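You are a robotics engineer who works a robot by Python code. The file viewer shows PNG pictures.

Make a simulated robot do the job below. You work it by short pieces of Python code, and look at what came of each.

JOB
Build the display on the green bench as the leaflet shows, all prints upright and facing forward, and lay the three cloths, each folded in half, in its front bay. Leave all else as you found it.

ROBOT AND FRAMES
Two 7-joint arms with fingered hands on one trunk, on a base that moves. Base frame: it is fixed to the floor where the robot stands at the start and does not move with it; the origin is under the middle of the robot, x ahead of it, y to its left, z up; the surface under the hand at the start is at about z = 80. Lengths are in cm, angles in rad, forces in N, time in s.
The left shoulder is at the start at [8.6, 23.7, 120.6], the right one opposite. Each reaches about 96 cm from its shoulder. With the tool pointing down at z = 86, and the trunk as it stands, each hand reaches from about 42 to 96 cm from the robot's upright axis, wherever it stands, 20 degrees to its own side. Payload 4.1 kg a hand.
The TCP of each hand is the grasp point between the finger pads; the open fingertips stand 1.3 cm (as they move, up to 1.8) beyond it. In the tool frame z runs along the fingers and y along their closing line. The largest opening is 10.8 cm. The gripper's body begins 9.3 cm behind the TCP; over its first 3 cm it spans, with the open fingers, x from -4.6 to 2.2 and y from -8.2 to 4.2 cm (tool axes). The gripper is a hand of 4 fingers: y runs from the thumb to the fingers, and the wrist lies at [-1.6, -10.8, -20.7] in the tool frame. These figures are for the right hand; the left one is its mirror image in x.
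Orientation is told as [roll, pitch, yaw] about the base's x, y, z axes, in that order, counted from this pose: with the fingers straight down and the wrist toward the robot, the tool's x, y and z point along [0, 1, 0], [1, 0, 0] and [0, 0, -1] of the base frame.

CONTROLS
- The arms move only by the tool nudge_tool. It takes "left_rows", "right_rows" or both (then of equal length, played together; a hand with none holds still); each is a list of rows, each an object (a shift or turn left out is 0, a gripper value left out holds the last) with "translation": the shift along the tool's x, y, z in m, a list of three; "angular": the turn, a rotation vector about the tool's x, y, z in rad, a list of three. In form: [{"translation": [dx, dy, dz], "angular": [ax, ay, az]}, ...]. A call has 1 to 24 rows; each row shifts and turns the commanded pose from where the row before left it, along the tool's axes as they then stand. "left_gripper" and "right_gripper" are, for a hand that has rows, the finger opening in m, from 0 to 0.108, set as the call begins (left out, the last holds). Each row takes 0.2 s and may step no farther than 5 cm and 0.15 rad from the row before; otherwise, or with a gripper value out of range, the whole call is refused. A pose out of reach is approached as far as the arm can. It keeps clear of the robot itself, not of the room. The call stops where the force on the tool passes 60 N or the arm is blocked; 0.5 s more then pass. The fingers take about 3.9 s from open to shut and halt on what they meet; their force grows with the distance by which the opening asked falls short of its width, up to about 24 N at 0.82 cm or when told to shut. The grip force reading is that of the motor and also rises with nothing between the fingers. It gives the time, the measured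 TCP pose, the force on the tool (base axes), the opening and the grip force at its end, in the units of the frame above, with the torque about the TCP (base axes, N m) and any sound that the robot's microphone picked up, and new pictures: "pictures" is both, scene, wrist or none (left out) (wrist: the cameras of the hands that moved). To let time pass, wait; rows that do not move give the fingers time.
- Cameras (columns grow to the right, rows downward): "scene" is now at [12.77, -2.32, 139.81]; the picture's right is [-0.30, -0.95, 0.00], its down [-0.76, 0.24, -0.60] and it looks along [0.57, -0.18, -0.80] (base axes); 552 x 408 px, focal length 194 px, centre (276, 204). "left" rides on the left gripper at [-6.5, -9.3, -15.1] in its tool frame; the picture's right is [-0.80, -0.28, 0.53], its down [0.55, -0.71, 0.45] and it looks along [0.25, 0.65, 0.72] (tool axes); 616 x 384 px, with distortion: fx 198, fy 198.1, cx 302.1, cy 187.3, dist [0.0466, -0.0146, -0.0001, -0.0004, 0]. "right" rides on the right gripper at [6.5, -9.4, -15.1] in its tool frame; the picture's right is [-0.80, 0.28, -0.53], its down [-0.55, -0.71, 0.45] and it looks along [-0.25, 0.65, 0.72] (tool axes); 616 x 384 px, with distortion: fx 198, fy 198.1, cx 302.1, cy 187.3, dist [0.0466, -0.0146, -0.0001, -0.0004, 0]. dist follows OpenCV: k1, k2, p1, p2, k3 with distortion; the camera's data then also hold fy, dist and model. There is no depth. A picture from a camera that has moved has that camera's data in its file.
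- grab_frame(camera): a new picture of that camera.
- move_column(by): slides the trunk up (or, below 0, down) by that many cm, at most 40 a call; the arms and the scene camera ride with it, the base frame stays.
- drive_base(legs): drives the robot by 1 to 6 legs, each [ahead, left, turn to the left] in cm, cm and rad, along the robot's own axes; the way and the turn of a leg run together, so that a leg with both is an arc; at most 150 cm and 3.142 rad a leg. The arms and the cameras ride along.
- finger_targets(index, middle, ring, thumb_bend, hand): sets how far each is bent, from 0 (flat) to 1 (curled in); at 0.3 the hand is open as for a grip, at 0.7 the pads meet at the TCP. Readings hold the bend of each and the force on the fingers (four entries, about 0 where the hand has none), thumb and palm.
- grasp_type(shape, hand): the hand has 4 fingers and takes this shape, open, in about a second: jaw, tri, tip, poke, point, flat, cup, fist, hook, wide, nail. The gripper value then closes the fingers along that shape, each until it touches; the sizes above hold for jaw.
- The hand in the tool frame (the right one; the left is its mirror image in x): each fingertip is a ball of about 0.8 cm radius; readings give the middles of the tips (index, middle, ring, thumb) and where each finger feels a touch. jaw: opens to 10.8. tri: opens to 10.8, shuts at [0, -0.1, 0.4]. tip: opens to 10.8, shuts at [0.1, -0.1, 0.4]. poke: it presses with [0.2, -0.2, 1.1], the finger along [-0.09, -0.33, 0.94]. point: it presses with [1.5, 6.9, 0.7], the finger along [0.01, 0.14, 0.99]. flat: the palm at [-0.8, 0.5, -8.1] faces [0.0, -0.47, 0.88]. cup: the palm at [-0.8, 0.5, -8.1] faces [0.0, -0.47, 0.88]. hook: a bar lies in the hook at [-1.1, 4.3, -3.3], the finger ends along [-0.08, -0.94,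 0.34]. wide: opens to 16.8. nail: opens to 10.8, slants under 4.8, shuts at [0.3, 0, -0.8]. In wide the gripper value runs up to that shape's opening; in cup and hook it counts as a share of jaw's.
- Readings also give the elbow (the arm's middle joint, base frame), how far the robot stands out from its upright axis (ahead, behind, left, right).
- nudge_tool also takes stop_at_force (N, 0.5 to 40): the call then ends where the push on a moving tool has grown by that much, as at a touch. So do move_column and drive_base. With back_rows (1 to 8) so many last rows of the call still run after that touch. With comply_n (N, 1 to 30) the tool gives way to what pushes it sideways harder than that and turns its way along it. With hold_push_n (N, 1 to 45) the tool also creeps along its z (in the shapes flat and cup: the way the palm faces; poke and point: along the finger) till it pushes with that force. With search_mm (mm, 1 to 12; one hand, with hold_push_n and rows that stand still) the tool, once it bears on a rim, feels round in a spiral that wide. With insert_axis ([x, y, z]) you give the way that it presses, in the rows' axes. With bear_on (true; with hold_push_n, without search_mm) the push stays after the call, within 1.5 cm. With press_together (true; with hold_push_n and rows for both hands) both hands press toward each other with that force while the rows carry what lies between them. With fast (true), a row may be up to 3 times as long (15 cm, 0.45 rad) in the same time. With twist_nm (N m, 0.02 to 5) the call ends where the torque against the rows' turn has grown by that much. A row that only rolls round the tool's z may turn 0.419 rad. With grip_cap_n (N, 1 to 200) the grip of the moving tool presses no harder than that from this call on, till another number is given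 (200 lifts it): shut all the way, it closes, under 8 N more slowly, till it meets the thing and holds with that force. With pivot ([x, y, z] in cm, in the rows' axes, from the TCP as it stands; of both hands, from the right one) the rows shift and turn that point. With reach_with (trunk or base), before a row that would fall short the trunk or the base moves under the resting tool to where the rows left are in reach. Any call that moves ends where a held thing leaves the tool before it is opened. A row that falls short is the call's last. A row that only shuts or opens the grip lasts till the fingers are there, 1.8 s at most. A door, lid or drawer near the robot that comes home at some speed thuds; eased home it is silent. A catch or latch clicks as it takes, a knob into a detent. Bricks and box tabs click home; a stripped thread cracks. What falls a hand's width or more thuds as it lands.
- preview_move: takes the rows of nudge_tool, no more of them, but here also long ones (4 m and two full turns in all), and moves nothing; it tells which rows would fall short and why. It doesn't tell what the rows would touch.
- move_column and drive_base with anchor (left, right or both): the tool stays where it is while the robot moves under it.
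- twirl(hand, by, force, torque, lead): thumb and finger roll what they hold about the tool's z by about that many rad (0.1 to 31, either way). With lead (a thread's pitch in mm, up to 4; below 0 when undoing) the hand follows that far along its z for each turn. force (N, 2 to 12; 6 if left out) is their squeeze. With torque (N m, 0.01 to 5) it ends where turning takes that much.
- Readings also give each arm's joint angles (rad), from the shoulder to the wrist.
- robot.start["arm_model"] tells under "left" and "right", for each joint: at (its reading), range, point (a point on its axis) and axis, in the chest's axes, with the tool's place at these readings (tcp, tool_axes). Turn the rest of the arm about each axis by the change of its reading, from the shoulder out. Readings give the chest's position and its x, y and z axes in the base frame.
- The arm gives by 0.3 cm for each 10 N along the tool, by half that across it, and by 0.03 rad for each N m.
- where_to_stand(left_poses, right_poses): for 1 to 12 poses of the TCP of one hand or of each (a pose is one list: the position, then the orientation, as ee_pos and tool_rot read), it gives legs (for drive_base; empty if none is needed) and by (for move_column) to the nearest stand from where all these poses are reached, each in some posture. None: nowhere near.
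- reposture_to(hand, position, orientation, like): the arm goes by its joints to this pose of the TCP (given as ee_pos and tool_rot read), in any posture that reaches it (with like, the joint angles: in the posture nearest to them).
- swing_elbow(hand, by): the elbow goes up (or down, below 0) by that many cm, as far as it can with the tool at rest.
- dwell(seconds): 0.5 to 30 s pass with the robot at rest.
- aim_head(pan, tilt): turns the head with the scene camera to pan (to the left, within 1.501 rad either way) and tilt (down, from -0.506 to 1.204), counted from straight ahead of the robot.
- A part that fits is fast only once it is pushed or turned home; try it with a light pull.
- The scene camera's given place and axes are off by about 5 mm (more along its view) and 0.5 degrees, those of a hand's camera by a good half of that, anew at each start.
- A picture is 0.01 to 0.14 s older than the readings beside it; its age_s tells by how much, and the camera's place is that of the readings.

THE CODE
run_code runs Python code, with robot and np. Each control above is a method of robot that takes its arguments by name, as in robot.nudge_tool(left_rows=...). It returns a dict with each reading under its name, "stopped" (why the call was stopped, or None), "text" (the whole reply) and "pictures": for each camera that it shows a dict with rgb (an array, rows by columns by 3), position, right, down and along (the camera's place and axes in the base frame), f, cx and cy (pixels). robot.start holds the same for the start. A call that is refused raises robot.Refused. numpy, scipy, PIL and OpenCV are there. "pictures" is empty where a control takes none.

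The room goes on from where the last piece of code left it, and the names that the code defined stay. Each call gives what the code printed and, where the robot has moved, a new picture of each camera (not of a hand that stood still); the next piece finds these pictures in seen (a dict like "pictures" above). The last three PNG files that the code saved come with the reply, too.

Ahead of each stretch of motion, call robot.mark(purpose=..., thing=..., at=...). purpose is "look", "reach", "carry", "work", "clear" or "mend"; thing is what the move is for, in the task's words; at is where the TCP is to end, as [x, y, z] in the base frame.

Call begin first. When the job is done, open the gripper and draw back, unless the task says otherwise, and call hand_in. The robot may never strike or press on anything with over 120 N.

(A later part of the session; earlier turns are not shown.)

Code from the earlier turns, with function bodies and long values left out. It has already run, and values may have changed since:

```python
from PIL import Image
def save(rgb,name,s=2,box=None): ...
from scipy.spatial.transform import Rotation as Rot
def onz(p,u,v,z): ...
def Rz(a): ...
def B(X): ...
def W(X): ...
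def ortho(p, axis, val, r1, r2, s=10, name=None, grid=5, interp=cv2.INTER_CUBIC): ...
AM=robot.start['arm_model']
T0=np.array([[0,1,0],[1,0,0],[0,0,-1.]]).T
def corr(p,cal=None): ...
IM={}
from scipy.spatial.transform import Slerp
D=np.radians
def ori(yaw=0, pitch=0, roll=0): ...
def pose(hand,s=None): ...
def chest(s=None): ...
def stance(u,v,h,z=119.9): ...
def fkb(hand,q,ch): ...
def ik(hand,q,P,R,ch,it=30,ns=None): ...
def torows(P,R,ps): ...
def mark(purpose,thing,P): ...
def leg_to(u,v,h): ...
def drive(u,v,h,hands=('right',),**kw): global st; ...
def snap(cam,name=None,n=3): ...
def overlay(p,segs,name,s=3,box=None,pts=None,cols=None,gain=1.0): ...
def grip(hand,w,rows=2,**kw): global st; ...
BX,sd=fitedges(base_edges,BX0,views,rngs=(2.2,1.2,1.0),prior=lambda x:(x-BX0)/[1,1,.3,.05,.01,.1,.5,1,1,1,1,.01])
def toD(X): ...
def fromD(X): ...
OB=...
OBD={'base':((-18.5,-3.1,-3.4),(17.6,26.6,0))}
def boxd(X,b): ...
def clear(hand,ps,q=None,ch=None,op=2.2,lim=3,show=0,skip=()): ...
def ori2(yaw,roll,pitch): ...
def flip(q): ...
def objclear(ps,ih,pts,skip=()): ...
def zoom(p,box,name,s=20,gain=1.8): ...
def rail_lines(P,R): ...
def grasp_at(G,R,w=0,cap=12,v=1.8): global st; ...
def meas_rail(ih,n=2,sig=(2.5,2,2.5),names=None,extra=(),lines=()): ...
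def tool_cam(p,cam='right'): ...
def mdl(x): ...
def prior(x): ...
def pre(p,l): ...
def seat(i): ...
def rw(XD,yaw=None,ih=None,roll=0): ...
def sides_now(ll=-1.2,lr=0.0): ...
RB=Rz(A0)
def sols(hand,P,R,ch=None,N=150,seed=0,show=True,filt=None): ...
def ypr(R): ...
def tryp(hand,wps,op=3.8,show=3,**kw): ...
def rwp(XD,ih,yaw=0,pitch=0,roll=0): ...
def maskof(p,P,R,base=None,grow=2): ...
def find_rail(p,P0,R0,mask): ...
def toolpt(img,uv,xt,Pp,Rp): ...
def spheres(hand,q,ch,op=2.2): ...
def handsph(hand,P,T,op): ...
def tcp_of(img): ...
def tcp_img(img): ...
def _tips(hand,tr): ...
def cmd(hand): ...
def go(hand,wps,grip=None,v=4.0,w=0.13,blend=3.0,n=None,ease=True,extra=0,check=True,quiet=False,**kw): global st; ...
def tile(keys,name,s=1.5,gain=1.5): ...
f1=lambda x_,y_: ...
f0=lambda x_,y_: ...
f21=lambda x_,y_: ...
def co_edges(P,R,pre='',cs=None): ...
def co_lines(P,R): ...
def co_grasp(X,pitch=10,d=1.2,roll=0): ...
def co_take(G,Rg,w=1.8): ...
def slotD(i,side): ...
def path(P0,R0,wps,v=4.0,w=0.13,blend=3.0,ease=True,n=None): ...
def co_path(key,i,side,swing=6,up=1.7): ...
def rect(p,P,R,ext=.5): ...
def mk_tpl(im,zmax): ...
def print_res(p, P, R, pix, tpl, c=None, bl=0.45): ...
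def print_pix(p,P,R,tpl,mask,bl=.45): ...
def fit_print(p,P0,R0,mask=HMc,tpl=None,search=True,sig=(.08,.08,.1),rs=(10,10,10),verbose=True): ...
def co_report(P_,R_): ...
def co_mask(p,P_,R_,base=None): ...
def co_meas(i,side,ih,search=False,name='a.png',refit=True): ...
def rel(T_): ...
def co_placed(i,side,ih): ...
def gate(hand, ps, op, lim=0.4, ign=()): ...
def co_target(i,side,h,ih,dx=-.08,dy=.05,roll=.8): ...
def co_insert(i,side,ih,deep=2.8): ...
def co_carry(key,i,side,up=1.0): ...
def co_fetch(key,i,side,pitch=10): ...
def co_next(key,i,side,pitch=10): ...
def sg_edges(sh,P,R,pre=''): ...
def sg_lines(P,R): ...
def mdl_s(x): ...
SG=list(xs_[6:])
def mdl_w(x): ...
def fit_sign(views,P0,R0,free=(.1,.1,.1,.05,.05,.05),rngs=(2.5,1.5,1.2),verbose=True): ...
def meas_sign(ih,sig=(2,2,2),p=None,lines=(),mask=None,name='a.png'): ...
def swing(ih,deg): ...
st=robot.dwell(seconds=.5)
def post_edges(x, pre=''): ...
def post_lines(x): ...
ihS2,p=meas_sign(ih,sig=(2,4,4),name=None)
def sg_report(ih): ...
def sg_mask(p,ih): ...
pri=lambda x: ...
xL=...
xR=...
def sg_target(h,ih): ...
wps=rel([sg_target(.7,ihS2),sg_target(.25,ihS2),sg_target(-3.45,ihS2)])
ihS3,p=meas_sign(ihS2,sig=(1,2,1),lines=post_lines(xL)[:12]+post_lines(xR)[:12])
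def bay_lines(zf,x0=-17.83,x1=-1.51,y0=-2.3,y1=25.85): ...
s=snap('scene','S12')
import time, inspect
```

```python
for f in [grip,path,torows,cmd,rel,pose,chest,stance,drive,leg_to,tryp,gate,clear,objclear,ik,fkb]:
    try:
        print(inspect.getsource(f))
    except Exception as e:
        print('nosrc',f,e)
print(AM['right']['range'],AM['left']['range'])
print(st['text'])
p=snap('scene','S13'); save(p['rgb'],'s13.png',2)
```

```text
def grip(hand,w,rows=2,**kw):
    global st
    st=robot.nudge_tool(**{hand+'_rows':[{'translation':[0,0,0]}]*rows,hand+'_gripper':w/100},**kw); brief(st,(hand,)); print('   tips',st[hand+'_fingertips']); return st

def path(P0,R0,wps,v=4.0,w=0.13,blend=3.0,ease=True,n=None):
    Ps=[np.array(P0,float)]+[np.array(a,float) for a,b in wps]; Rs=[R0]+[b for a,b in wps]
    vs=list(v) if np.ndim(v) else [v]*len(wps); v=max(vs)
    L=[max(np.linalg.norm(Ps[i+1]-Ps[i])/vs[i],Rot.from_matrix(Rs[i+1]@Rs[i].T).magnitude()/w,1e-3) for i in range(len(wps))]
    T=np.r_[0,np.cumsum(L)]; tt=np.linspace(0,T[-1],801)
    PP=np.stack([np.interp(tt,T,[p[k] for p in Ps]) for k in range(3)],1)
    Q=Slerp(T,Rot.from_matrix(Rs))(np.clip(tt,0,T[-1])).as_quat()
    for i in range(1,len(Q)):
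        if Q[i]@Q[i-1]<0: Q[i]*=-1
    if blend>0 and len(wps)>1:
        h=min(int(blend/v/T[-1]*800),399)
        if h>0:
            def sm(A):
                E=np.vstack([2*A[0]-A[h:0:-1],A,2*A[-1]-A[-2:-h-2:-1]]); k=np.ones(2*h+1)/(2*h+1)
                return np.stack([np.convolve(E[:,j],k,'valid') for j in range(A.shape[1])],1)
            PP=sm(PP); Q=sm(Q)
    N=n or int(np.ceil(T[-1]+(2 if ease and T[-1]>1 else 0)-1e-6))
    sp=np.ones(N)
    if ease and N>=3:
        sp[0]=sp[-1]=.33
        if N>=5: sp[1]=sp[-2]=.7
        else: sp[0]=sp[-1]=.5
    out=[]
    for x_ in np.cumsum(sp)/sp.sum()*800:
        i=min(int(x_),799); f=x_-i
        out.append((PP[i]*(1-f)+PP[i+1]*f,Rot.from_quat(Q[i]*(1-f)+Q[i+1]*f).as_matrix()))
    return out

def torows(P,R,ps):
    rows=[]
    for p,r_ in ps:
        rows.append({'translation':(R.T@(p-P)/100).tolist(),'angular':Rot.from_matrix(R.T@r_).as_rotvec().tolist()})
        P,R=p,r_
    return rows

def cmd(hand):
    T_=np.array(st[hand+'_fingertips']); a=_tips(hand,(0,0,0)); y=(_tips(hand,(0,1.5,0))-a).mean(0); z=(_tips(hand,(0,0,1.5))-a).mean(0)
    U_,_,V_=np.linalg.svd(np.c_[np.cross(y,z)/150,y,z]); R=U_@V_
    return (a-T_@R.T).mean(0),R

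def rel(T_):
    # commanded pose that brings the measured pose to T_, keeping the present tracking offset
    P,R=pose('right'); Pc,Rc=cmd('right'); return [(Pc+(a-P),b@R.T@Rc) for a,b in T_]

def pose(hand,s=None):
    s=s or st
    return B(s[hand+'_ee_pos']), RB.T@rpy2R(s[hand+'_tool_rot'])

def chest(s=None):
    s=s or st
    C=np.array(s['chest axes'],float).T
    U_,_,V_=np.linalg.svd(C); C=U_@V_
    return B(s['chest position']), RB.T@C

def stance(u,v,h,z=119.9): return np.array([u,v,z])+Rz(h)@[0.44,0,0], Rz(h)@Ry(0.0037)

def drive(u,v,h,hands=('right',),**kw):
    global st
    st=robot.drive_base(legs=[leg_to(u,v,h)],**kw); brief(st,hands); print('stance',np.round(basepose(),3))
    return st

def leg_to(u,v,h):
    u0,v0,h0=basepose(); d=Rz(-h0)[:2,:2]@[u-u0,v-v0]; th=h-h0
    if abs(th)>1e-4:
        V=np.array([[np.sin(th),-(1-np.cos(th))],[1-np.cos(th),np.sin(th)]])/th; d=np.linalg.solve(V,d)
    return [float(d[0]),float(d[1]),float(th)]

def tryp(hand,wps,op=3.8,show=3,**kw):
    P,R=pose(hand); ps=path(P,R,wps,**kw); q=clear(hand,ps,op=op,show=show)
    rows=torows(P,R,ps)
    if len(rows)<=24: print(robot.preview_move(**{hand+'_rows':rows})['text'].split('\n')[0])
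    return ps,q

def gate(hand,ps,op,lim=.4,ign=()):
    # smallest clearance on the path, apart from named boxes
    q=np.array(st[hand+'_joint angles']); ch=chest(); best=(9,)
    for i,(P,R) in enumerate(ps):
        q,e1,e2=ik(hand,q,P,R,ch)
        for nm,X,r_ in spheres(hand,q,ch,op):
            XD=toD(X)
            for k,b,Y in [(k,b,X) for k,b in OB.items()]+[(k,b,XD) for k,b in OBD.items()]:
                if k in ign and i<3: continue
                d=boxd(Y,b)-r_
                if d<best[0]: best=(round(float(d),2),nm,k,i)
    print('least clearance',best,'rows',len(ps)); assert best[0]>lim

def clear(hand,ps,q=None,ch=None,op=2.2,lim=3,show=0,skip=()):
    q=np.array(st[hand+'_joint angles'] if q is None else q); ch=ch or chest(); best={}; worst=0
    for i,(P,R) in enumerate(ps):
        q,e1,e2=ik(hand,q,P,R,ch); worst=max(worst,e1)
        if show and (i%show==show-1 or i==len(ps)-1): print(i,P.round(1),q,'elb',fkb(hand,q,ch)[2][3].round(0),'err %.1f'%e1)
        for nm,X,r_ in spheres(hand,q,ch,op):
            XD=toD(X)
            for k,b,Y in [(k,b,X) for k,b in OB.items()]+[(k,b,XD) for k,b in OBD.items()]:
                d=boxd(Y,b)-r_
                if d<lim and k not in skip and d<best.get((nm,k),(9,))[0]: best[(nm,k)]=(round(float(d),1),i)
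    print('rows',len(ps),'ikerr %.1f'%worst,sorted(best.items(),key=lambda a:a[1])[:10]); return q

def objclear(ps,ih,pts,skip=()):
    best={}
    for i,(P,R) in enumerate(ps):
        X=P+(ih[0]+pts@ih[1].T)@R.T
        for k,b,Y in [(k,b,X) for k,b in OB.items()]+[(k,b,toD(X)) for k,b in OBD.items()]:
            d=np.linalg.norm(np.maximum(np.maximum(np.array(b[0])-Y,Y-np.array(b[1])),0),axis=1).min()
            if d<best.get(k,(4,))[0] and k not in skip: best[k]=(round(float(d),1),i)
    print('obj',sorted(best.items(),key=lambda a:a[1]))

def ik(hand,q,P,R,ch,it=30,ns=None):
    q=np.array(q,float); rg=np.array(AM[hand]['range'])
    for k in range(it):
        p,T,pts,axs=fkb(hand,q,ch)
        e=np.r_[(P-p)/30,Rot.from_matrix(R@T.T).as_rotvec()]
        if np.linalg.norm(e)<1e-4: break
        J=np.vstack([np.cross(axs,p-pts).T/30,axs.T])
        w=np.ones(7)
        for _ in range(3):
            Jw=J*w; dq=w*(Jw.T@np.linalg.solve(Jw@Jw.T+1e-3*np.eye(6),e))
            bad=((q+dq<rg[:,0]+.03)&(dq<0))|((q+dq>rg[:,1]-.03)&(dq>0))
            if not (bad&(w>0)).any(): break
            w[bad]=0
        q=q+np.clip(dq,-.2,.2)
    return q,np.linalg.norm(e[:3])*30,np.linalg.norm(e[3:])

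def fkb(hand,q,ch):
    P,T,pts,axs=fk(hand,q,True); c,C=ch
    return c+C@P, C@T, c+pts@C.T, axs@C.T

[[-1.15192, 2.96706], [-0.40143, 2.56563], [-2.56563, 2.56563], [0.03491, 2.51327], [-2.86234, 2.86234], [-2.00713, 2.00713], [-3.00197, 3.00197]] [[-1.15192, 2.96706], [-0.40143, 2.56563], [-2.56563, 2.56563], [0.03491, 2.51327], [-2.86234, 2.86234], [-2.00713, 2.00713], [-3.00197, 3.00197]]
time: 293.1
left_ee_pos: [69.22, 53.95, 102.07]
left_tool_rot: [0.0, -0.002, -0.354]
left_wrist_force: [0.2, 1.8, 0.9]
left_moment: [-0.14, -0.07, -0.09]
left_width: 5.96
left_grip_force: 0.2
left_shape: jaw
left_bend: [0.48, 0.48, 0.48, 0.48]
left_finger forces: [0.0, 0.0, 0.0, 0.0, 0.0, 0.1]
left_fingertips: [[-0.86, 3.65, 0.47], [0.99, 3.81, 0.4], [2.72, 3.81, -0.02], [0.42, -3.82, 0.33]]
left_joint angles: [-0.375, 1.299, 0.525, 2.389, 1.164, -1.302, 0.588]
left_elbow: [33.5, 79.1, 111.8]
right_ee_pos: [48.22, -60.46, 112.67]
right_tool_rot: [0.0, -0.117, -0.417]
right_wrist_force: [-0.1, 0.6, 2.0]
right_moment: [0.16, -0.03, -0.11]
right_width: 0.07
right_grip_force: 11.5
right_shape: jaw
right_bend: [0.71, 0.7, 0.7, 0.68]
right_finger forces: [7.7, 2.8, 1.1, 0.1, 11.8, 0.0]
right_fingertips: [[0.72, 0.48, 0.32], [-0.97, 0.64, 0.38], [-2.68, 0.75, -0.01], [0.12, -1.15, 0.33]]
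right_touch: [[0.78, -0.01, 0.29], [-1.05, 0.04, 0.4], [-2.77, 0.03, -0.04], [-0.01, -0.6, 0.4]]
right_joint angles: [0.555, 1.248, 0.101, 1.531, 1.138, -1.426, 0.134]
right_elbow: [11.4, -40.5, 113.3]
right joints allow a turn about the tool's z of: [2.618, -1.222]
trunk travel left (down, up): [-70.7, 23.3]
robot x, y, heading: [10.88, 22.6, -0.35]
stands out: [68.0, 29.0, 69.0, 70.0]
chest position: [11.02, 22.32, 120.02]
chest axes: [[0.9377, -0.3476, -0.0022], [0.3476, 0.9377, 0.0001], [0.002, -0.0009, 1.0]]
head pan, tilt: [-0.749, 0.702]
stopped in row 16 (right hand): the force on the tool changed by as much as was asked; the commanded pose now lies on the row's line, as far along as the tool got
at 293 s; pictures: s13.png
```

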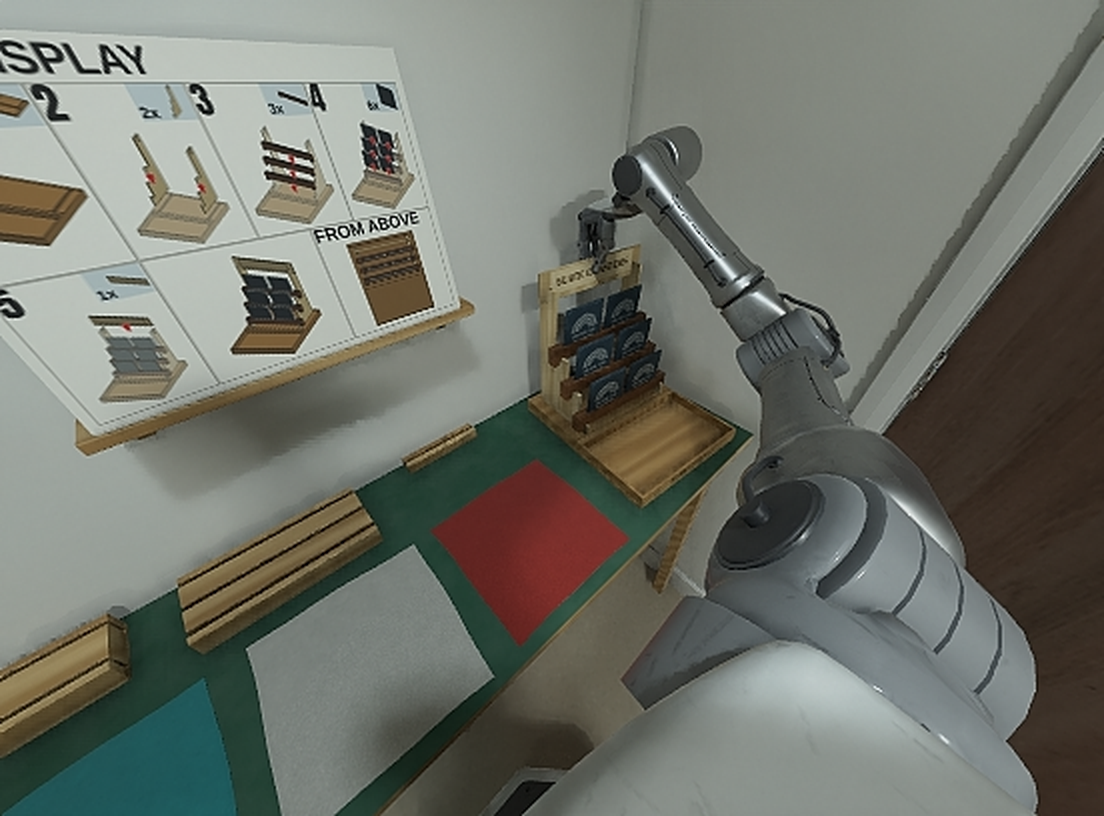

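```python
def pair(C,psi,d=9.5,roll=5,pitch=1):
    C=np.array(C,float); e=Rz(D(psi))@[0,1,0]
    return {'left':(C+d*e,ori2(psi,-roll,pitch)),'right':(C-d*e,ori2(psi,roll,pitch))}
def bayp(x,z,pitch,y=11.8,**k): return pair(fromD([x,y,z]),np.degrees(BX[3]),pitch=pitch,**k)
def wpose(P,R):
    return [float(x) for x in W(P)]+[float(x) for x in Rot.from_matrix(RB@R@T0.T).as_euler('xyz')]
print(wpose(*pose('right')),st['right_ee_pos'],st['right_tool_rot'])
CL={'red':((44.5,-3.95),0.7),'white':((44.45,25.1),-2.6),'teal':((44.2,54.1),1.5)}
bay=[bayp(-3.5,14,20),bayp(-3.5,8,22),bayp(-13.5,.3,30)]
for k,(c,psi) in CL.items():
    seq=[pair([*c,81.3],psi),pair([*c,97],psi,pitch=10)]
    for nm,s in (('alone',seq),('with bay',seq+bay)):
        r=robot.where_to_stand(left_poses=[wpose(*a['left']) for a in s],right_poses=[wpose(*a['right']) for a in s])
        print(k,nm,r['text'] if isinstance(r,dict) and 'text' in r else r)
r=robot.where_to_stand(left_poses=[wpose(*a['left']) for a in bay],right_poses=[wpose(*a['right']) for a in bay]); print(r['text'])
```

```text
[48.22, -60.46000000000001, 112.67, -2.7755575615628914e-17, -0.11699999999999977, -0.4169999999999999] [48.22, -60.46, 112.67] [0.0, -0.117, -0.417]
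red alone legs: []
by: 0.0
red with bay legs: [[-7.5, -30.0, 0.0]]
by: -10.0
white alone legs: []
by: 10.0
white with bay legs: [[-7.5, -30.0, 0.0]]
by: -10.0
teal alone legs: []
by: 0.0
teal with bay legs: None
by: None
legs: [[-7.5, -30.0, 0.0]]
by: -10.0
at 293 s; pictures: scene
```

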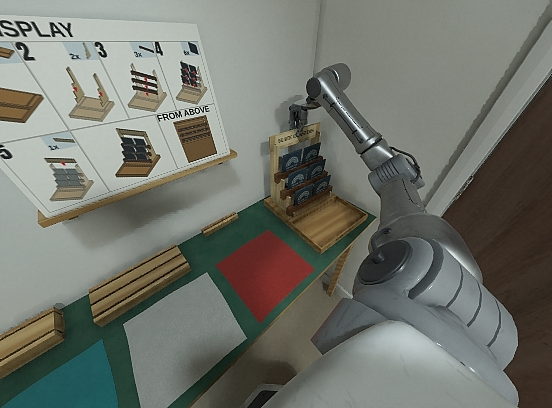

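```python
def lerp2(a,b,n):
    out=[]
    for t in np.linspace(0,1,n+1)[1:]:
        out.append({h:(a[h][0]*(1-t)+b[h][0]*t,Slerp([0,1],Rot.from_matrix([a[h][1],b[h][1]]))(t).as_matrix()) for h in a})
    return out
qn=np.array([-0.1,1.3,0.3,2.2,1.17,-1.3,0.5])
def evals(stn,seq,q0=None,z=119.9,n=4,show=False):
    ch=stance(*stn,z=z); res={}
    full=[seq[0]]+[x for a,b in zip(seq[:-1],seq[1:]) for x in lerp2(a,b,n)]
    for h in ('left','right'):
        q=(q0[h] if q0 else qn).copy(); rg=np.array(AM[h]['range']); err=0; mar=9; wall=99; ds=[]; chd=99; tab=99
        for i,a in enumerate(full):
            q,e1,e2=ik(h,q,*a[h],ch,it=60 if i==0 else 15); err=max(err,e1+e2*30)
            mar=min(mar,np.min(np.minimum(q-rg[:,0],rg[:,1]-q)))
            _,_,pts,_=fkb(h,q,ch); ds.append(np.linalg.norm(pts[5]-pts[1]))
            for nm,X,r_ in spheres(h,q,ch,2)[:10]:
                wall=min(wall,X[1]+60-r_); tab=min(tab,boxd(X,OB['table'])-r_)
                if nm in('fore','wrist'): chd=min(chd,np.linalg.norm((X-ch[0])[:2])-r_)
            if show and i%n==0: print(h,i,q.round(2),'elb',pts[3].round(0),'d %.0f'%ds[-1])
        res[h]=dict(err=round(err,1),mar=round(mar,2),wall=round(wall),tab=round(tab),chd=round(chd),d=(round(min(ds)),round(max(ds))))
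    return res
c,psi=CL['red']; red=[pair([*c,88],psi),pair([*c,81.3],psi),pair([*c,97],psi,pitch=10)]+bay
for stn in [(-10,10,-.6),(-10,5,-.45),(-10,0,-.3),(-6,0,-.3),(-6,5,-.45),(-6,-5,0),(-10,0,0),(-10,-5,-.2),(-5,10,-.5)]:
    for z in (119.9,128):
        print(stn,z,evals(stn,red,z=z))
```

```text
(-10, 10, -0.6) 119.9 {'left': {'err': np.float64(34.8), 'mar': np.float64(0.14), 'wall': 29, 'tab': 3, 'chd': 33, 'd': (39, 56)}, 'right': {'err': np.float64(0.0), 'mar': np.float64(0.5), 'wall': 4, 'tab': 13, 'chd': 38, 'd': (47, 60)}}
(-10, 10, -0.6) 128 {'left': {'err': np.float64(0.0), 'mar': np.float64(0.06), 'wall': 29, 'tab': 6, 'chd': 28, 'd': (30, 60)}, 'right': {'err': np.float64(0.0), 'mar': np.float64(0.59), 'wall': 5, 'tab': 13, 'chd': 38, 'd': (49, 62)}}
(-10, 5, -0.45) 119.9 {'left': {'err': np.float64(34.7), 'mar': np.float64(0.19), 'wall': 29, 'tab': 3, 'chd': 31, 'd': (36, 55)}, 'right': {'err': np.float64(0.0), 'mar': np.float64(0.37), 'wall': -4, 'tab': 12, 'chd': 36, 'd': (43, 54)}}
(-10, 5, -0.45) 128 {'left': {'err': np.float64(0.0), 'mar': np.float64(0.04), 'wall': 30, 'tab': 10, 'chd': 30, 'd': (30, 58)}, 'right': {'err': np.float64(0.0), 'mar': np.float64(0.48), 'wall': -2, 'tab': 12, 'chd': 35, 'd': (45, 56)}}
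(-10, 0, -0.3) 119.9 {'left': {'err': np.float64(26.3), 'mar': np.float64(0.04), 'wall': 30, 'tab': 8, 'chd': 29, 'd': (32, 54)}, 'right': {'err': np.float64(0.0), 'mar': np.float64(0.26), 'wall': -9, 'tab': 12, 'chd': 34, 'd': (39, 48)}}
(-10, 0, -0.3) 128 {'left': {'err': np.float64(0.0), 'mar': np.float64(0.05), 'wall': 30, 'tab': 10, 'chd': 29, 'd': (31, 57)}, 'right': {'err': np.float64(0.0), 'mar': np.float64(0.36), 'wall': -9, 'tab': 12, 'chd': 34, 'd': (41, 51)}}
(-6, 0, -0.3) 119.9 {'left': {'err': np.float64(74.3), 'mar': np.float64(0.31), 'wall': 76, 'tab': 24, 'chd': 51, 'd': (44, 44)}, 'right': {'err': np.float64(0.0), 'mar': np.float64(0.13), 'wall': -11, 'tab': 12, 'chd': 31, 'd': (35, 45)}}
(-6, 0, -0.3) 128 {'left': {'err': np.float64(30.5), 'mar': np.float64(0.03), 'wall': 28, 'tab': 7, 'chd': 20, 'd': (28, 56)}, 'right': {'err': np.float64(0.0), 'mar': np.float64(0.25), 'wall': -10, 'tab': 12, 'chd': 31, 'd': (38, 48)}}
(-6, 5, -0.45) 119.9 {'left': {'err': np.float64(39.6), 'mar': np.float64(0.1), 'wall': 29, 'tab': 2, 'chd': 28, 'd': (41, 53)}, 'right': {'err': np.float64(0.0), 'mar': np.float64(0.24), 'wall': -5, 'tab': 12, 'chd': 33, 'd': (39, 51)}}
(-6, 5, -0.45) 128 {'left': {'err': np.float64(33.3), 'mar': np.float64(0.03), 'wall': 28, 'tab': 6, 'chd': 22, 'd': (27, 58)}, 'right': {'err': np.float64(0.0), 'mar': np.float64(0.35), 'wall': -4, 'tab': 12, 'chd': 32, 'd': (41, 53)}}
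(-6, -5, 0) 119.9 {'left': {'err': np.float64(77.2), 'mar': np.float64(0.31), 'wall': 82, 'tab': 29, 'chd': 51, 'd': (44, 44)}, 'right': {'err': np.float64(38.0), 'mar': np.float64(0.06), 'wall': -15, 'tab': 13, 'chd': 44, 'd': (31, 44)}}
(-6, -5, 0) 128 {'left': {'err': np.float64(0.0), 'mar': np.float64(0.09), 'wall': 30, 'tab': 11, 'chd': 23, 'd': (32, 57)}, 'right': {'err': np.float64(0.0), 'mar': np.float64(0.07), 'wall': -14, 'tab': 12, 'chd': 28, 'd': (32, 43)}}
(-10, 0, 0) 119.9 {'left': {'err': np.float64(0.0), 'mar': np.float64(0.1), 'wall': 30, 'tab': 11, 'chd': 29, 'd': (35, 60)}, 'right': {'err': np.float64(0.0), 'mar': np.float64(0.04), 'wall': -10, 'tab': 12, 'chd': 34, 'd': (33, 44)}}
(-10, 0, 0) 128 {'left': {'err': np.float64(0.0), 'mar': np.float64(0.17), 'wall': 30, 'tab': 11, 'chd': 27, 'd': (37, 63)}, 'right': {'err': np.float64(0.0), 'mar': np.float64(0.17), 'wall': -8, 'tab': 12, 'chd': 33, 'd': (35, 47)}}
(-10, -5, -0.2) 119.9 {'left': {'err': np.float64(68.5), 'mar': np.float64(0.31), 'wall': 70, 'tab': 26, 'chd': 49, 'd': (44, 44)}, 'right': {'err': np.float64(0.0), 'mar': np.float64(0.18), 'wall': -15, 'tab': 12, 'chd': 32, 'd': (37, 46)}}
(-10, -5, -0.2) 128 {'left': {'err': np.float64(0.0), 'mar': np.float64(0.07), 'wall': 30, 'tab': 10, 'chd': 26, 'd': (32, 55)}, 'right': {'err': np.float64(0.0), 'mar': np.float64(0.31), 'wall': -12, 'tab': 12, 'chd': 32, 'd': (40, 50)}}
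(-5, 10, -0.5) 119.9 {'left': {'err': np.float64(42.3), 'mar': np.float64(0.1), 'wall': 30, 'tab': 4, 'chd': 30, 'd': (44, 57)}, 'right': {'err': np.float64(0.0), 'mar': np.float64(0.25), 'wall': 1, 'tab': 13, 'chd': 34, 'd': (39, 54)}}
(-5, 10, -0.5) 128 {'left': {'err': np.float64(0.0), 'mar': np.float64(0.04), 'wall': 29, 'tab': 5, 'chd': 24, 'd': (29, 61)}, 'right': {'err': np.float64(0.0), 'mar': np.float64(0.34), 'wall': 1, 'tab': 12, 'chd': 34, 'd': (41, 57)}}
at 293 s; pictures: none, as the robot has not moved
```

```python
import itertools
t0=time.time()
def quick(stn,z,seq):
    ch=stance(*stn,z=z); out=[]
    for h,m in (('left',1),('right',-1)):
        sh=fkb(h,qn,ch)[2][1]
        for a in seq:
            P,R=a[h]; wr=P+R@[1.6*m,-10.8,-20.7]; out.append(np.linalg.norm(wr-sh))
    return min(out),max(out)
res=[]
for u,v,h,z in itertools.product((-26,-22,-18,-14,-10,-6),(-5,0,5,10,15,20),(-.8,-.6,-.45,-.3,-.15,0),(112,120,128)):
    lo,hi=quick((u,v,h),z,red)
    if lo>38 and hi<68: res.append((u,v,h,z,lo,hi))
print(len(res),time.time()-t0)
for r_ in res[:200]: print(np.round(r_,2),end=';')
```

```text
75 0.3731272220611572
[-26.    -5.    -0.45 112.    40.05  65.85];[-26.    -5.    -0.45 120.    40.19  67.58];[-26.    -5.    -0.3  112.    43.3   62.33];[-26.    -5.    -0.3  120.    43.43  64.16];[-26.    -5.    -0.3  128.    45.02  66.9 ];[-26.    -5.    -0.15 112.    46.83  64.11];[-26.    -5.    -0.15 120.    46.95  65.17];[-26.    -5.    -0.15 128.    48.42  67.31];[-26.    -5.     0.   112.    44.97  67.59];[-26.     0.    -0.45 112.    40.97  65.72];[-26.     0.    -0.45 120.    41.12  66.83];[-26.     0.    -0.3  112.    44.41  63.95];[-26.     0.    -0.3  120.    44.54  65.03];[-26.     0.    -0.3  128.    46.09  67.18];[-26.     0.    -0.15 112.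    48.05  67.52];[-26.     5.    -0.45 112.    42.47  67.79];[-26.     5.    -0.3  112.    46.04  67.61];[-22.    -5.    -0.45 128.    38.14  66.57];[-22.    -5.    -0.3  112.    39.37  58.49];[-22.    -5.    -0.3  120.    39.52  60.43];[-22.    -5.    -0.3  128.    41.25  63.33];[-22.    -5.    -0.15 112.    42.92  61.17];[-22.    -5.    -0.15 120.    43.06  62.31];[-22.    -5.    -0.15 128.    44.65  64.55];[-22.    -5.     0.   112.    41.72  64.59];[-22.    -5.     0.   120.    45.4   65.65];[-22.    -5.     0.   128.    48.2   67.77];[-22.     0.    -0.45 128.    39.11  65.81];[-22.     0.    -0.3  112.    40.6   61.21];[-22.     0.    -0.3  120.    40.74  62.38];[-22.     0.    -0.3  128.    42.42  64.62];[-22.     0.    -0.15 112.    44.25  64.74];[-22.     0.    -0.15 120.    44.38  65.82];[-22.     0.    -0.15 128.    45.93  67.94];[-22.     5.    -0.45 112.    38.77  64.24];[-22.     5.    -0.45 120.    38.92  65.18];[-22.     5.    -0.45 128.    40.68  67.32];[-22.     5.    -0.3  112.    42.37  65.03];[-22.     5.    -0.3  120.    42.51  66.13];[-22.    10.    -0.45 112.    40.96  66.73];[-22.    10.    -0.45 120.    41.11  67.63];[-18.    -5.    -0.15 112.    39.03  58.35];[-18.    -5.    -0.15 120.    39.18  59.59];[-18.    -5.    -0.15 128.    40.93  61.92];[-18.    -5.     0.   112.    38.61  61.71];[-18.    -5.     0.   120.    42.56  62.85];[-18.    -5.     0.   128.    44.46  65.06];[-18.     0.    -0.3  128.    38.82  62.2 ];[-18.     0.    -0.15 112.    40.49  62.08];[-18.     0.    -0.15 120.    40.63  63.25];[-18.     0.    -0.15 128.    42.32  65.45];[-18.     0.     0.   112.    41.36  65.35];[-18.     0.     0.   120.    42.5   66.42];[-18.     5.    -0.3  112.    38.77  62.59];[-18.     5.    -0.3  120.    38.92  63.78];[-18.     5.    -0.3  128.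    40.68  65.96];[-18.     5.    -0.15 112.    42.48  65.98];[-18.     5.    -0.15 120.    42.62  67.08];[-18.    10.    -0.45 128.    39.51  66.56];[-18.    10.    -0.3  112.    41.24  66.71];[-18.    10.    -0.3  120.    41.38  67.82];[-18.    15.    -0.45 112.    40.43  67.48];[-14.    -5.     0.   120.    39.02  60.18];[-14.    -5.     0.   128.    40.77  62.49];[-14.     0.    -0.15 128.    38.78  63.12];[-14.     0.     0.   112.    38.44  62.75];[-14.     0.     0.   120.    38.59  63.91];[-14.     0.     0.   128.    40.36  66.09];[-14.     5.    -0.15 112.    38.96  63.64];[-14.     5.    -0.15 120.    39.11  64.8 ];[-14.     5.    -0.15 128.    40.86  66.96];[-14.    10.    -0.3  120.    38.11  65.77];[-14.    10.    -0.3  128.    39.9   67.89];[-14.    10.    -0.15 112.    41.47  67.81];[-10.    15.    -0.3  112.    38.2   67.15];
at 293 s; pictures: none, as the robot has not moved
```

```python
for u,v,h,z,lo,hi in res:
    if v<0 or z!=120: continue
    r_=evals((u,v,h),red,z=z,n=3)
    print((u,v,h,z),' | '.join('%s err %.1f mar %.2f wall %d chd %d d %s'%(k,a['err'],a['mar'],a['wall'],a['chd'],a['d']) for k,a in r_.items()))
evals((-14,10,-.3),red,show=True)
```

```text
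(-26, 0, -0.45, 120) left err 0.0 mar 0.28 wall 29 chd 40 d (40, 60) | right err 74.1 mar 0.31 wall -10 chd 47 d (44, 65)
(-26, 0, -0.3, 120) left err 0.0 mar 0.32 wall 29 chd 38 d (43, 63) | right err 0.0 mar 0.67 wall -2 chd 46 d (55, 62)
(-22, 0, -0.3, 120) left err 0.0 mar 0.27 wall 30 chd 38 d (39, 61) | right err 0.0 mar 0.67 wall -5 chd 45 d (51, 58)
(-22, 0, -0.15, 120) left err 0.0 mar 0.29 wall 29 chd 35 d (43, 64) | right err 0.0 mar 0.48 wall -2 chd 44 d (48, 55)
(-22, 5, -0.45, 120) left err 0.0 mar 0.20 wall 30 chd 40 d (38, 61) | right err 0.0 mar 0.63 wall 3 chd 45 d (55, 63)
(-22, 5, -0.3, 120) left err 0.0 mar 0.20 wall 29 chd 37 d (41, 64) | right err 0.0 mar 0.61 wall 2 chd 45 d (51, 60)
(-22, 10, -0.45, 120) left err 0.0 mar 0.12 wall 30 chd 39 d (40, 65) | right err 0.0 mar 0.65 wall 5 chd 45 d (55, 66)
(-18, 0, -0.15, 120) left err 0.0 mar 0.20 wall 29 chd 33 d (39, 62) | right err 0.0 mar 0.41 wall -6 chd 41 d (44, 52)
(-18, 0, 0, 120) left err 0.0 mar 0.24 wall 30 chd 34 d (42, 65) | right err 0.0 mar 0.31 wall -5 chd 41 d (41, 50)
(-18, 5, -0.3, 120) left err 0.0 mar 0.11 wall 29 chd 35 d (37, 62) | right err 0.0 mar 0.54 wall -1 chd 43 d (48, 57)
(-18, 5, -0.15, 120) left err 0.0 mar 0.28 wall 30 chd 36 d (41, 65) | right err 0.0 mar 0.42 wall 1 chd 43 d (44, 55)
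(-18, 10, -0.3, 120) left err 0.0 mar 0.24 wall 30 chd 38 d (39, 66) | right err 0.0 mar 0.54 wall 5 chd 44 d (48, 60)
(-14, 0, 0, 120) left err 0.0 mar 0.22 wall 30 chd 32 d (39, 62) | right err 0.0 mar 0.17 wall -9 chd 37 d (37, 47)
(-14, 5, -0.15, 120) left err 0.0 mar 0.18 wall 30 chd 34 d (37, 63) | right err 0.0 mar 0.28 wall -2 chd 39 d (40, 52)
(-14, 10, -0.3, 120) left err 59.5 mar 0.30 wall 30 chd 37 d (44, 64) | right err 0.0 mar 0.40 wall 5 chd 41 d (44, 57)
left 0 [ 0.7   1.4  -0.5   2.2   1.41 -1.33  1.22] elb [ 25.  60. 118.] d 44
left 4 [ 0.7   1.4  -0.5   2.2   1.44 -1.33  1.2 ] elb [ 25.  60. 118.] d 44
left 8 [ 0.7   1.4  -0.5   2.2   1.28 -1.33  1.24] elb [ 25.  60. 118.] d 44
left 12 [ 1.5   0.08 -1.52  1.3   0.51 -1.52  1.94] elb [ 34.   9. 116.] d 63
left 16 [ 1.42  0.03 -1.61  1.22  0.42 -1.47  2.01] elb [ 33.   9. 113.] d 64
left 20 [ 1.28 -0.09 -1.78  1.28  0.24 -1.69  2.23] elb [ 29.   7. 106.] d 62
right 0 [ 0.68  0.47 -0.77  1.96  0.45 -1.46  0.83] elb [  8. -35.  95.] d 48
right 4 [ 0.6   0.45 -0.82  1.86  0.37 -1.31  0.81] elb [  5. -34.  92.] d 50
right 8 [ 0.73  0.5  -0.71  2.11  0.41 -1.53  0.87] elb [  9. -36.  97.] d 44
right 12 [ 0.58  0.91 -0.35  1.7   0.83 -0.92  0.38] elb [ -2. -47. 102.] d 56
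right 16 [ 0.5   0.84 -0.36  1.65  0.75 -0.79  0.35] elb [ -3. -46.  99.] d 57
right 20 [ 0.11  0.8  -0.24  1.82  0.58 -0.52  0.34] elb [-16. -43.  93.] d 52
at 293 s; pictures: none, as the robot has not moved
```

```python
r=robot.preview_move(left_rows=[{'translation':[0.1,0,0]}],right_rows=[{'translation':[0,0,-0.05]}]); print(r['text'])
for h in ('left','right'):
    _,_,pts,ax=fkb(h,np.array(st[h+'_joint angles']),chest()); print(h,pts.round(1)); print(np.linalg.norm(pts[3]-pts[1]),np.linalg.norm(pts[5]-pts[3]),B(st[h+'_elbow']))
print([k for k in IM.keys()])
```

```text
every row is in reach
left fingertips at the last pose, as now bent (base frame): [[75.9, 61.4, 101.6], [76.6, 63.0, 101.6], [77.2, 64.6, 102.0], [69.3, 65.1, 101.7]]
right fingertips at the last pose, as now bent (base frame): [[48.5, -59.7, 117.2], [47.8, -61.4, 117.2], [47.2, -63.0, 117.6], [46.6, -59.7, 117.1]]
left [[  9.1  41.3 120.1]
 [  8.2  48.7 120.2]
 [  5.9  59.6 117.5]
 [  3.6  85.9 111.8]
 [ 13.9  82.8 114.5]
 [ 34.7  76.3 122.9]
 [ 38.   76.4 118.5]]
38.41733867148948 34.35390701167928 [  3.75  85.82 111.8 ]
right [[  9.1   8.2 120.1]
 [ 10.3   0.9 120.4]
 [ 13.8  -9.6 117.7]
 [ 24.7 -34.  113.3]
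 [ 34.1 -36.  118.6]
 [ 52.6 -40.6 132.1]
 [ 56.4 -40.8 128.1]]
38.41486957417082 34.33747892269421 [ 24.83 -33.96 113.3 ]
['S0', 'S1', 'L1', 'R0', 'Lh0', 'S2', 'R1', 'Lh1', 'R2', 'S3', 'Lh2', 'R3', 'Lh3', 'R4', 'Lh4', 'S4', 'R5', 'S5', 'R6', 'S6', 'R12', 'R13', 'R14', 'R16', 'R17', 'R15', 'R18', 'R19', 'R20', 'R21', 'S8', 'R22', 'R23', 'R24', 'Lh5', 'R25', 'R26', 'R27', 'R28', 'R29', 'R30', 'R31', 'Lh6', 'S9', 'R32', 'S10', 'R33', 'R34', 'R35', 'R36', 'R37', 'S11', 'R38', 'R39', 'R40', 'R41', 'R42', 'R43', 'R44', 'S12', 'S13']
at 293 s; pictures: scene
```

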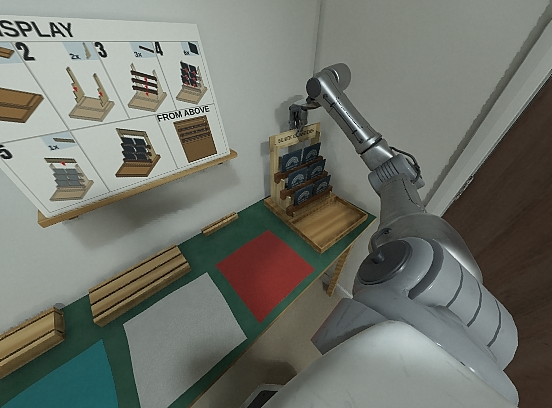

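```python
def shw(h,ch,P,R):
    m=1 if h=='left' else -1
    sh=ch[0]+ch[1]@[7.0,m*23.9,0.3]; return sh,P+R@[1.6*m,-10.8,-20.7]
def elbmin(sh,wr,L1=38.4,L2=34.35):
    d=np.linalg.norm(wr-sh); n=(wr-sh)/d
    if d>L1+L2: return 0
    a=(L1**2-L2**2+d*d)/(2*d); r=np.sqrt(max(L1**2-a*a,0)); return (sh+a*n)[1]-r*np.sqrt(1-n[1]**2)
def score(stn,z,seq):
    ch=stance(*stn,z=z); dl=[np.linalg.norm(np.subtract(*shw('left',ch,*a['left']))) for a in seq]; dr=[np.linalg.norm(np.subtract(*shw('right',ch,*a['right']))) for a in seq]
    wall=min(elbmin(*shw('right',ch,*a['right'])) for a in seq)+60-7.5
    return min(dl),max(dl),min(dr),max(dr),wall
for nm,seq in (('bay',bay),('red+bay',red)):
    out=[]
    for u,v,h,z in itertools.product(range(-24,-1,2),range(4,26,2),np.arange(-.9,.01,.1),(120,)):
        s_=score((u,v,h),z,seq)
        if s_[0]>37 and s_[2]>37 and s_[1]<68 and s_[3]<68: out.append((u,v,h,z,*s_))
    out.sort(key=lambda a:-a[-1]); print(nm,len(out))
    for a in out[:14]: print(np.round(a,1))
```

```text
bay 543
[ -2.   24.   -0.7 120.   64.1  66.2  62.5  66.9  15.5]
[ -2.   22.   -0.8 120.   59.8  62.4  62.9  67.6  14.9]
[ -4.   22.   -0.7 120.   62.6  64.4  61.9  66.7  13.7]
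[ -2.   22.   -0.7 120.   62.2  64.4  60.9  65.4  13.4]
[ -4.   20.   -0.8 120.   58.3  60.5  62.4  67.5  13.1]
[ -8.   22.   -0.6 120.   66.1  67.   62.2  67.2  13. ]
[ -2.   20.   -0.8 120.   57.9  60.5  61.4  66.2  12.7]
[ -6.   22.   -0.6 120.   65.5  66.5  61.1  65.8  12.7]
[ -4.   22.   -0.6 120.   64.9  66.4  60.1  64.5  12.5]
[ -2.   18.   -0.9 120.   53.5  56.6  62.   67.1  12.4]
[ -2.   22.   -0.6 120.   64.5  66.3  59.2  63.3  12.3]
[ -8.   20.   -0.7 120.   61.8  62.9  62.6  68.   12.3]
[ -6.   20.   -0.7 120.   61.2  62.7  61.5  66.6  11.9]
[ -4.   20.   -0.7 120.   60.7  62.6  60.4  65.2  11.6]
red+bay 74
[-14.   18.   -0.5 120.   37.8  67.8  50.7  66.5   8.9]
[-16.   16.   -0.5 120.   37.8  66.9  52.3  66.8   7.4]
[-18.   14.   -0.5 120.   38.1  66.1  54.   67.1   5.9]
[-12.   16.   -0.4 120.   37.4  67.4  45.8  61.8   5.7]
[-20.   12.   -0.5 120.   38.6  65.4  55.7  67.6   4.6]
[-16.   14.   -0.4 120.   39.   67.5  49.5  63.4   4.4]
[-14.   14.   -0.4 120.   37.5  66.5  47.5  61.9   4. ]
[-20.   12.   -0.4 120.   41.1  67.8  53.3  65.4   3.4]
[-12.   14.   -0.3 120.   38.5  67.9  43.1  58.6   3.3]
[-10.   14.   -0.3 120.   37.1  67.   41.1  57.2   3.2]
[-18.   12.   -0.4 120.   39.4  66.7  51.3  63.8   2.8]
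[-20.   10.   -0.5 120.   37.6  63.7  55.6  66.5   2.6]
[-16.   12.   -0.4 120.   37.8  65.7  49.3  62.2   2.4]
[-22.   10.   -0.4 120.   41.7  67.2  55.1  65.9   2.1]
at 293 s; pictures: none, as the robot has not moved
```

```python
p=snap('left','Lh7'); save(p['rgb'],'l7.png',2)
ims=[Image.fromarray(np.clip(IM[k]['rgb'],0,255).astype(np.uint8)) for k in ('S0','S1','S2','S3','S4','S5')]
M=Image.new('RGB',(552*3,408*2))
for i,a in enumerate(ims): M.paste(a,(552*(i%3),408*(i//3)))
M.save('old.png')
ims=[Image.fromarray(np.clip(IM[k]['rgb'],0,255).astype(np.uint8)) for k in ('L1','Lh0','Lh1','R0')]
M=Image.new('RGB',(616*2,384*2))
for i,a in enumerate(ims): M.paste(a,(616*(i%2),384*(i//2)))
M.save('old2.png')
```

```text
at 293 s; pictures: l7.png, old.png, old2.png
```

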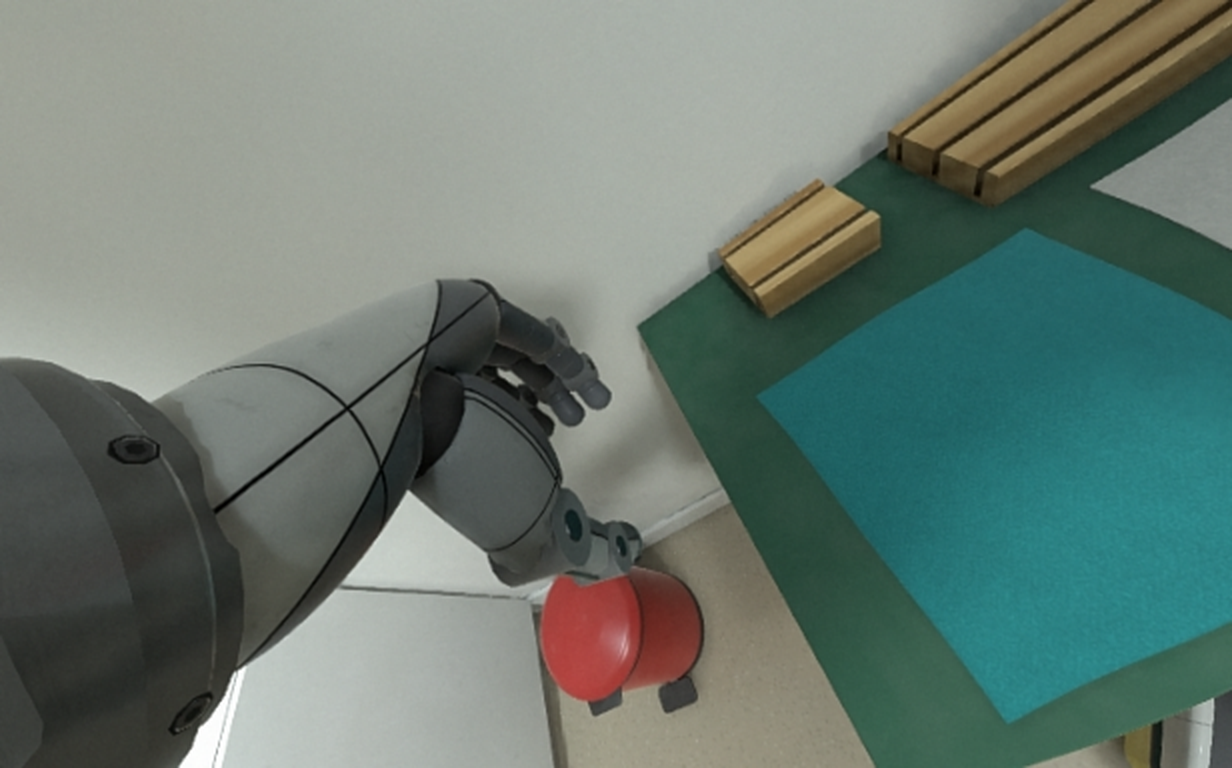

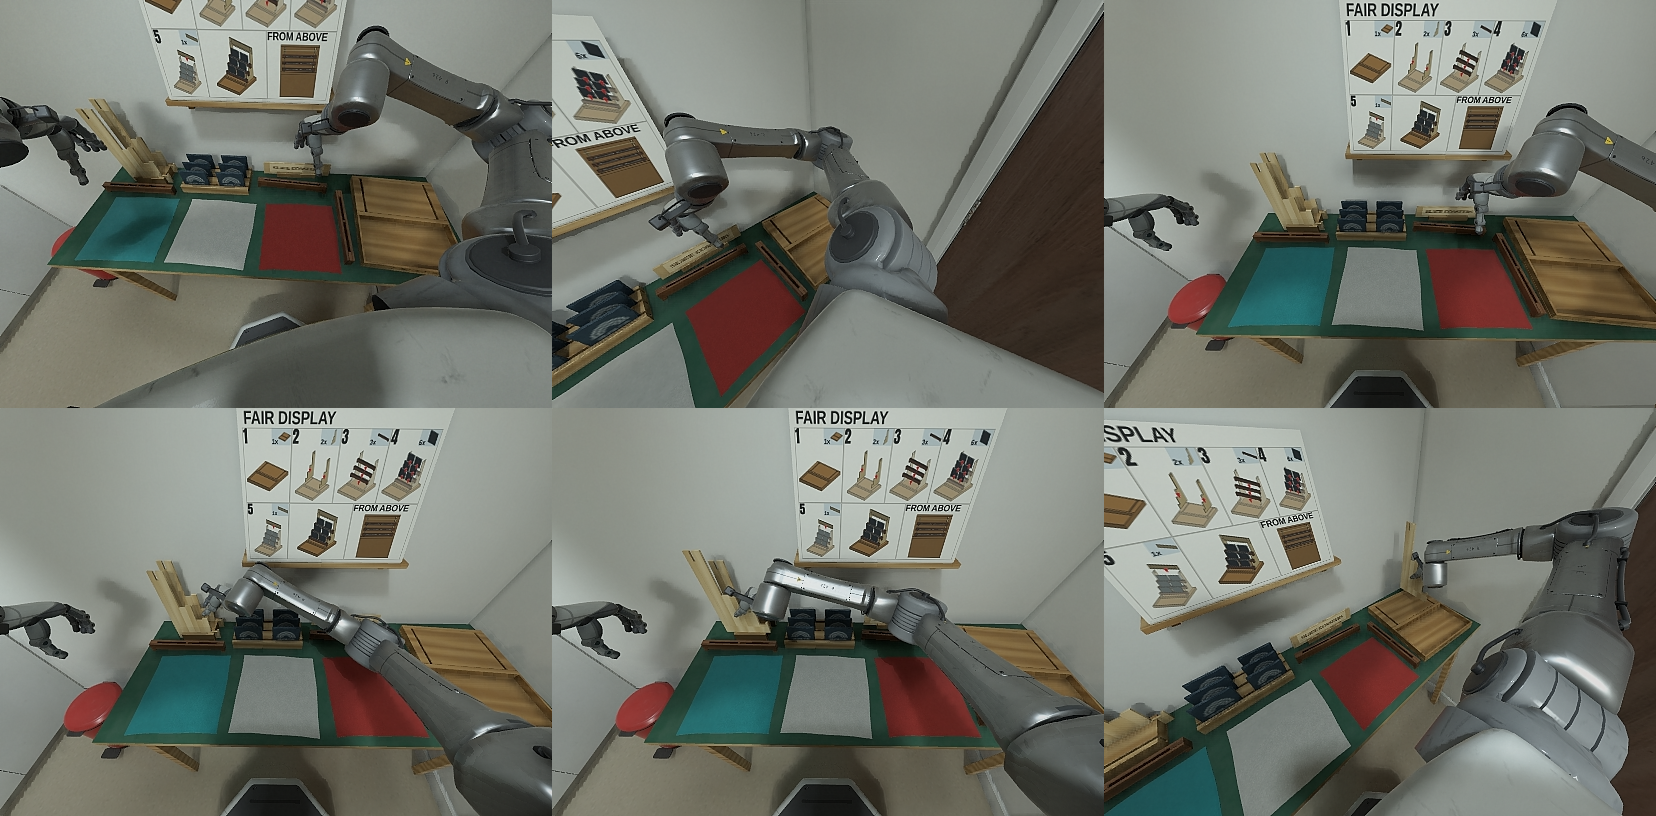

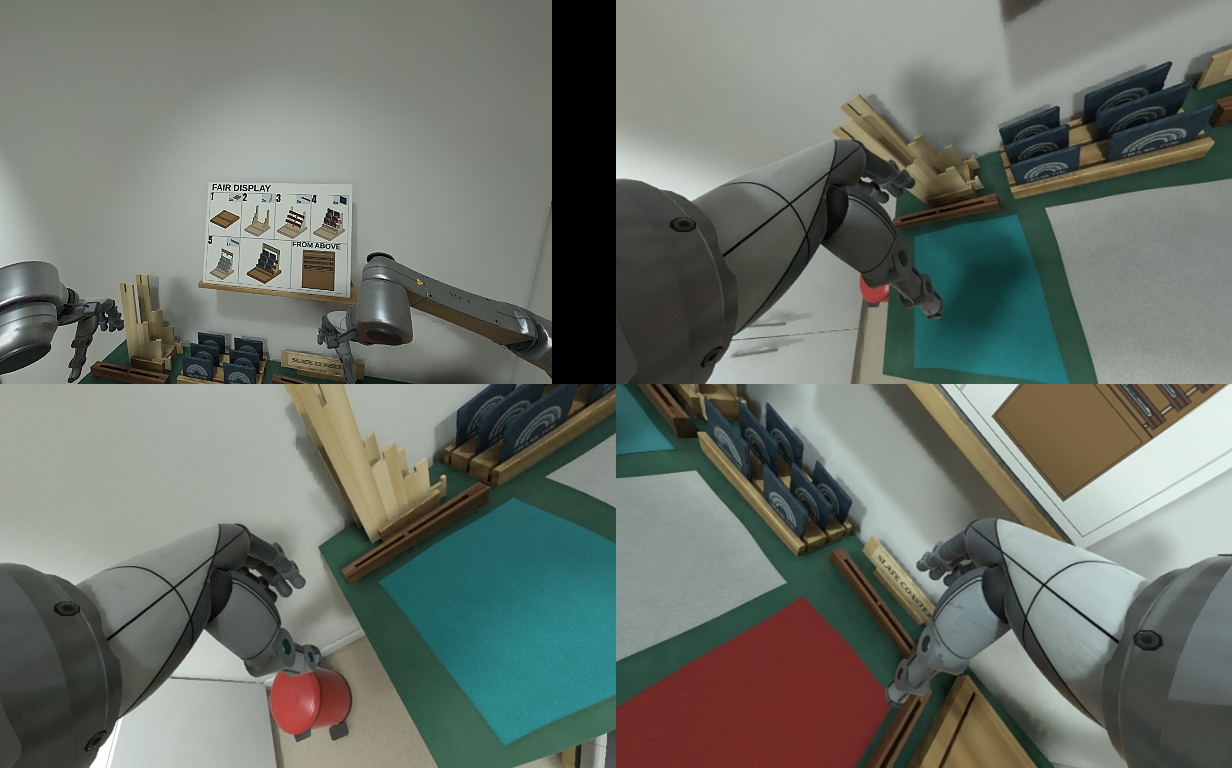

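```python
c=corr(IM['Lh7'])
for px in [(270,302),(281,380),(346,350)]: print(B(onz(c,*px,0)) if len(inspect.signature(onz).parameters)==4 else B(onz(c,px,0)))
```

```text
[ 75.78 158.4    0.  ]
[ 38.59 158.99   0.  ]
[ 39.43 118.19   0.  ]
at 293 s; pictures: none, as the robot has not moved
```

```python
def pair(C,psi,d=9.5,roll=5,pitch=1):
    C=np.array(C,float); e=Rz(D(psi))@[0,1,0]
    return {'left':(C+d*e,ori(psi,pitch,-roll)),'right':(C-d*e,ori(psi,pitch,roll))}
P,R=pose('right')
wps=[(P+[0,0,5.2],R),(P+[-10,1.0,5.2],R),(np.array([48,-27,107.]),ori(0,3,3))]
ps,q=tryp('right',wps,op=2.4,v=[2.0,4,4],blend=2.0)
gate('right',ps[2:],2.4,lim=.4,ign=('sign',))
tgt=wps[-1][0]
mark('clear','sign',tgt)
grip('right',2.4,rows=1)
print(st.get('right_touch'))
```

```text
2 [ 66.3 -39.8 116.6] [ 0.66  1.28  0.06  1.48  1.16 -1.48  0.13] elb [ 26. -34. 116.] err 0.0
5 [ 57.5 -38.9 117.8] [ 0.33  1.34  0.38  1.75  1.26 -1.56  0.22] elb [ 19. -36. 115.] err 0.0
8 [ 51.6 -32.1 111.7] [ 0.08  1.2   0.57  2.09  1.25 -1.62  0.36] elb [ 14. -35. 108.] err 0.0
11 [ 48. -27. 107.] [-0.03  1.09  0.59  2.29  1.22 -1.64  0.44] elb [ 11. -34. 104.] err 0.0
rows 12 ikerr 0.0 [(('ttip', 'sign'), (0.6, 1)), (('tip', 'sign'), (1.1, 1)), (('tIP', 'sign'), (1.6, 0)), (('dip', 'sign'), (2.2, 0)), (('mid', 'sign'), (2.8, 0))]
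every row is in reach
least clearance (5.11, 'pip', 'wall', 0) rows 10
t 294.5 stopped: None | base [10.88, 22.6, -0.35]
right P [ 66.34 -39.81 112.62] z_t [ 0.12 -0.01 -0.99] y_t [ 0.99 -0.06  0.12] F [-0.5  0.7  0.6] M [ 0.13 -0.08 -0.12] w 2.37 gf 0.0
   q [0.553, 1.248, 0.103, 1.532, 1.138, -1.426, 0.134] elb [ 25. -34. 113.] ff [0.0, 0.0, 0.1, 0.0, 0.0, 0.0]
  > left_mean force: [0.19, 1.83, 0.91]
  > right_mean force: [-0.23, 0.82, 1.26]
  > right joints allow a turn about the tool's z of: [2.618, -1.222]
   tips [[0.81, 1.94, 0.37], [-0.88, 1.97, 0.36], [-2.61, 1.96, 0.07], [-0.02, -2.09, 0.28]]
None
at 295 s; pictures: scene, right
```

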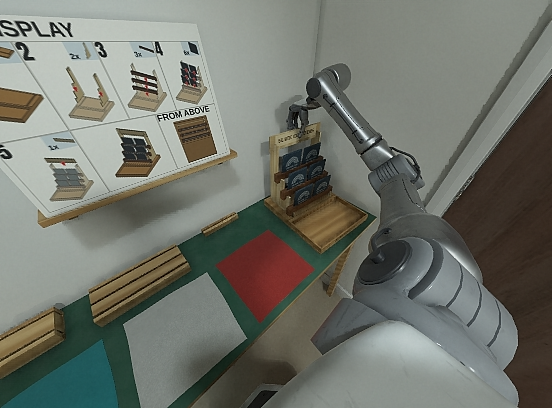

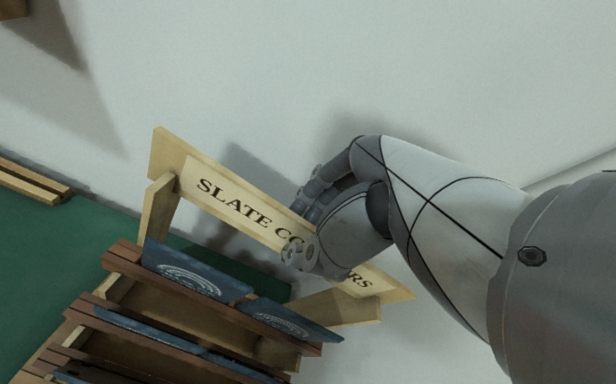

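```python
go('right',wps,v=[2.0,4,4],blend=2.0)
p=snap('scene','S14'); zoom(p,(250,110,390,260),'disp.png',s=7,gain=1.3)
r=snap('right','R45')
```

```text
t 297.5 stopped: None | base [10.88, 22.6, -0.35]
right P [ 47.95 -26.9  107.04] z_t [ 0.05  0.05 -1.  ] y_t [ 1.   -0.    0.05] F [-0.4  2.2  0.4] M [-0.15 -0.   -0.12] w 2.41 gf 0.1
   q [-0.017, 1.072, 0.607, 2.306, 1.22, -1.676, 0.436] elb [ 11. -34. 103.] ff [0.0, 0.0, 0.0, 0.1, 0.0, 0.0]
  > right joints allow a turn about the tool's z of: [2.269, -3.665]
at 297 s; pictures: scene, right, disp.png
```

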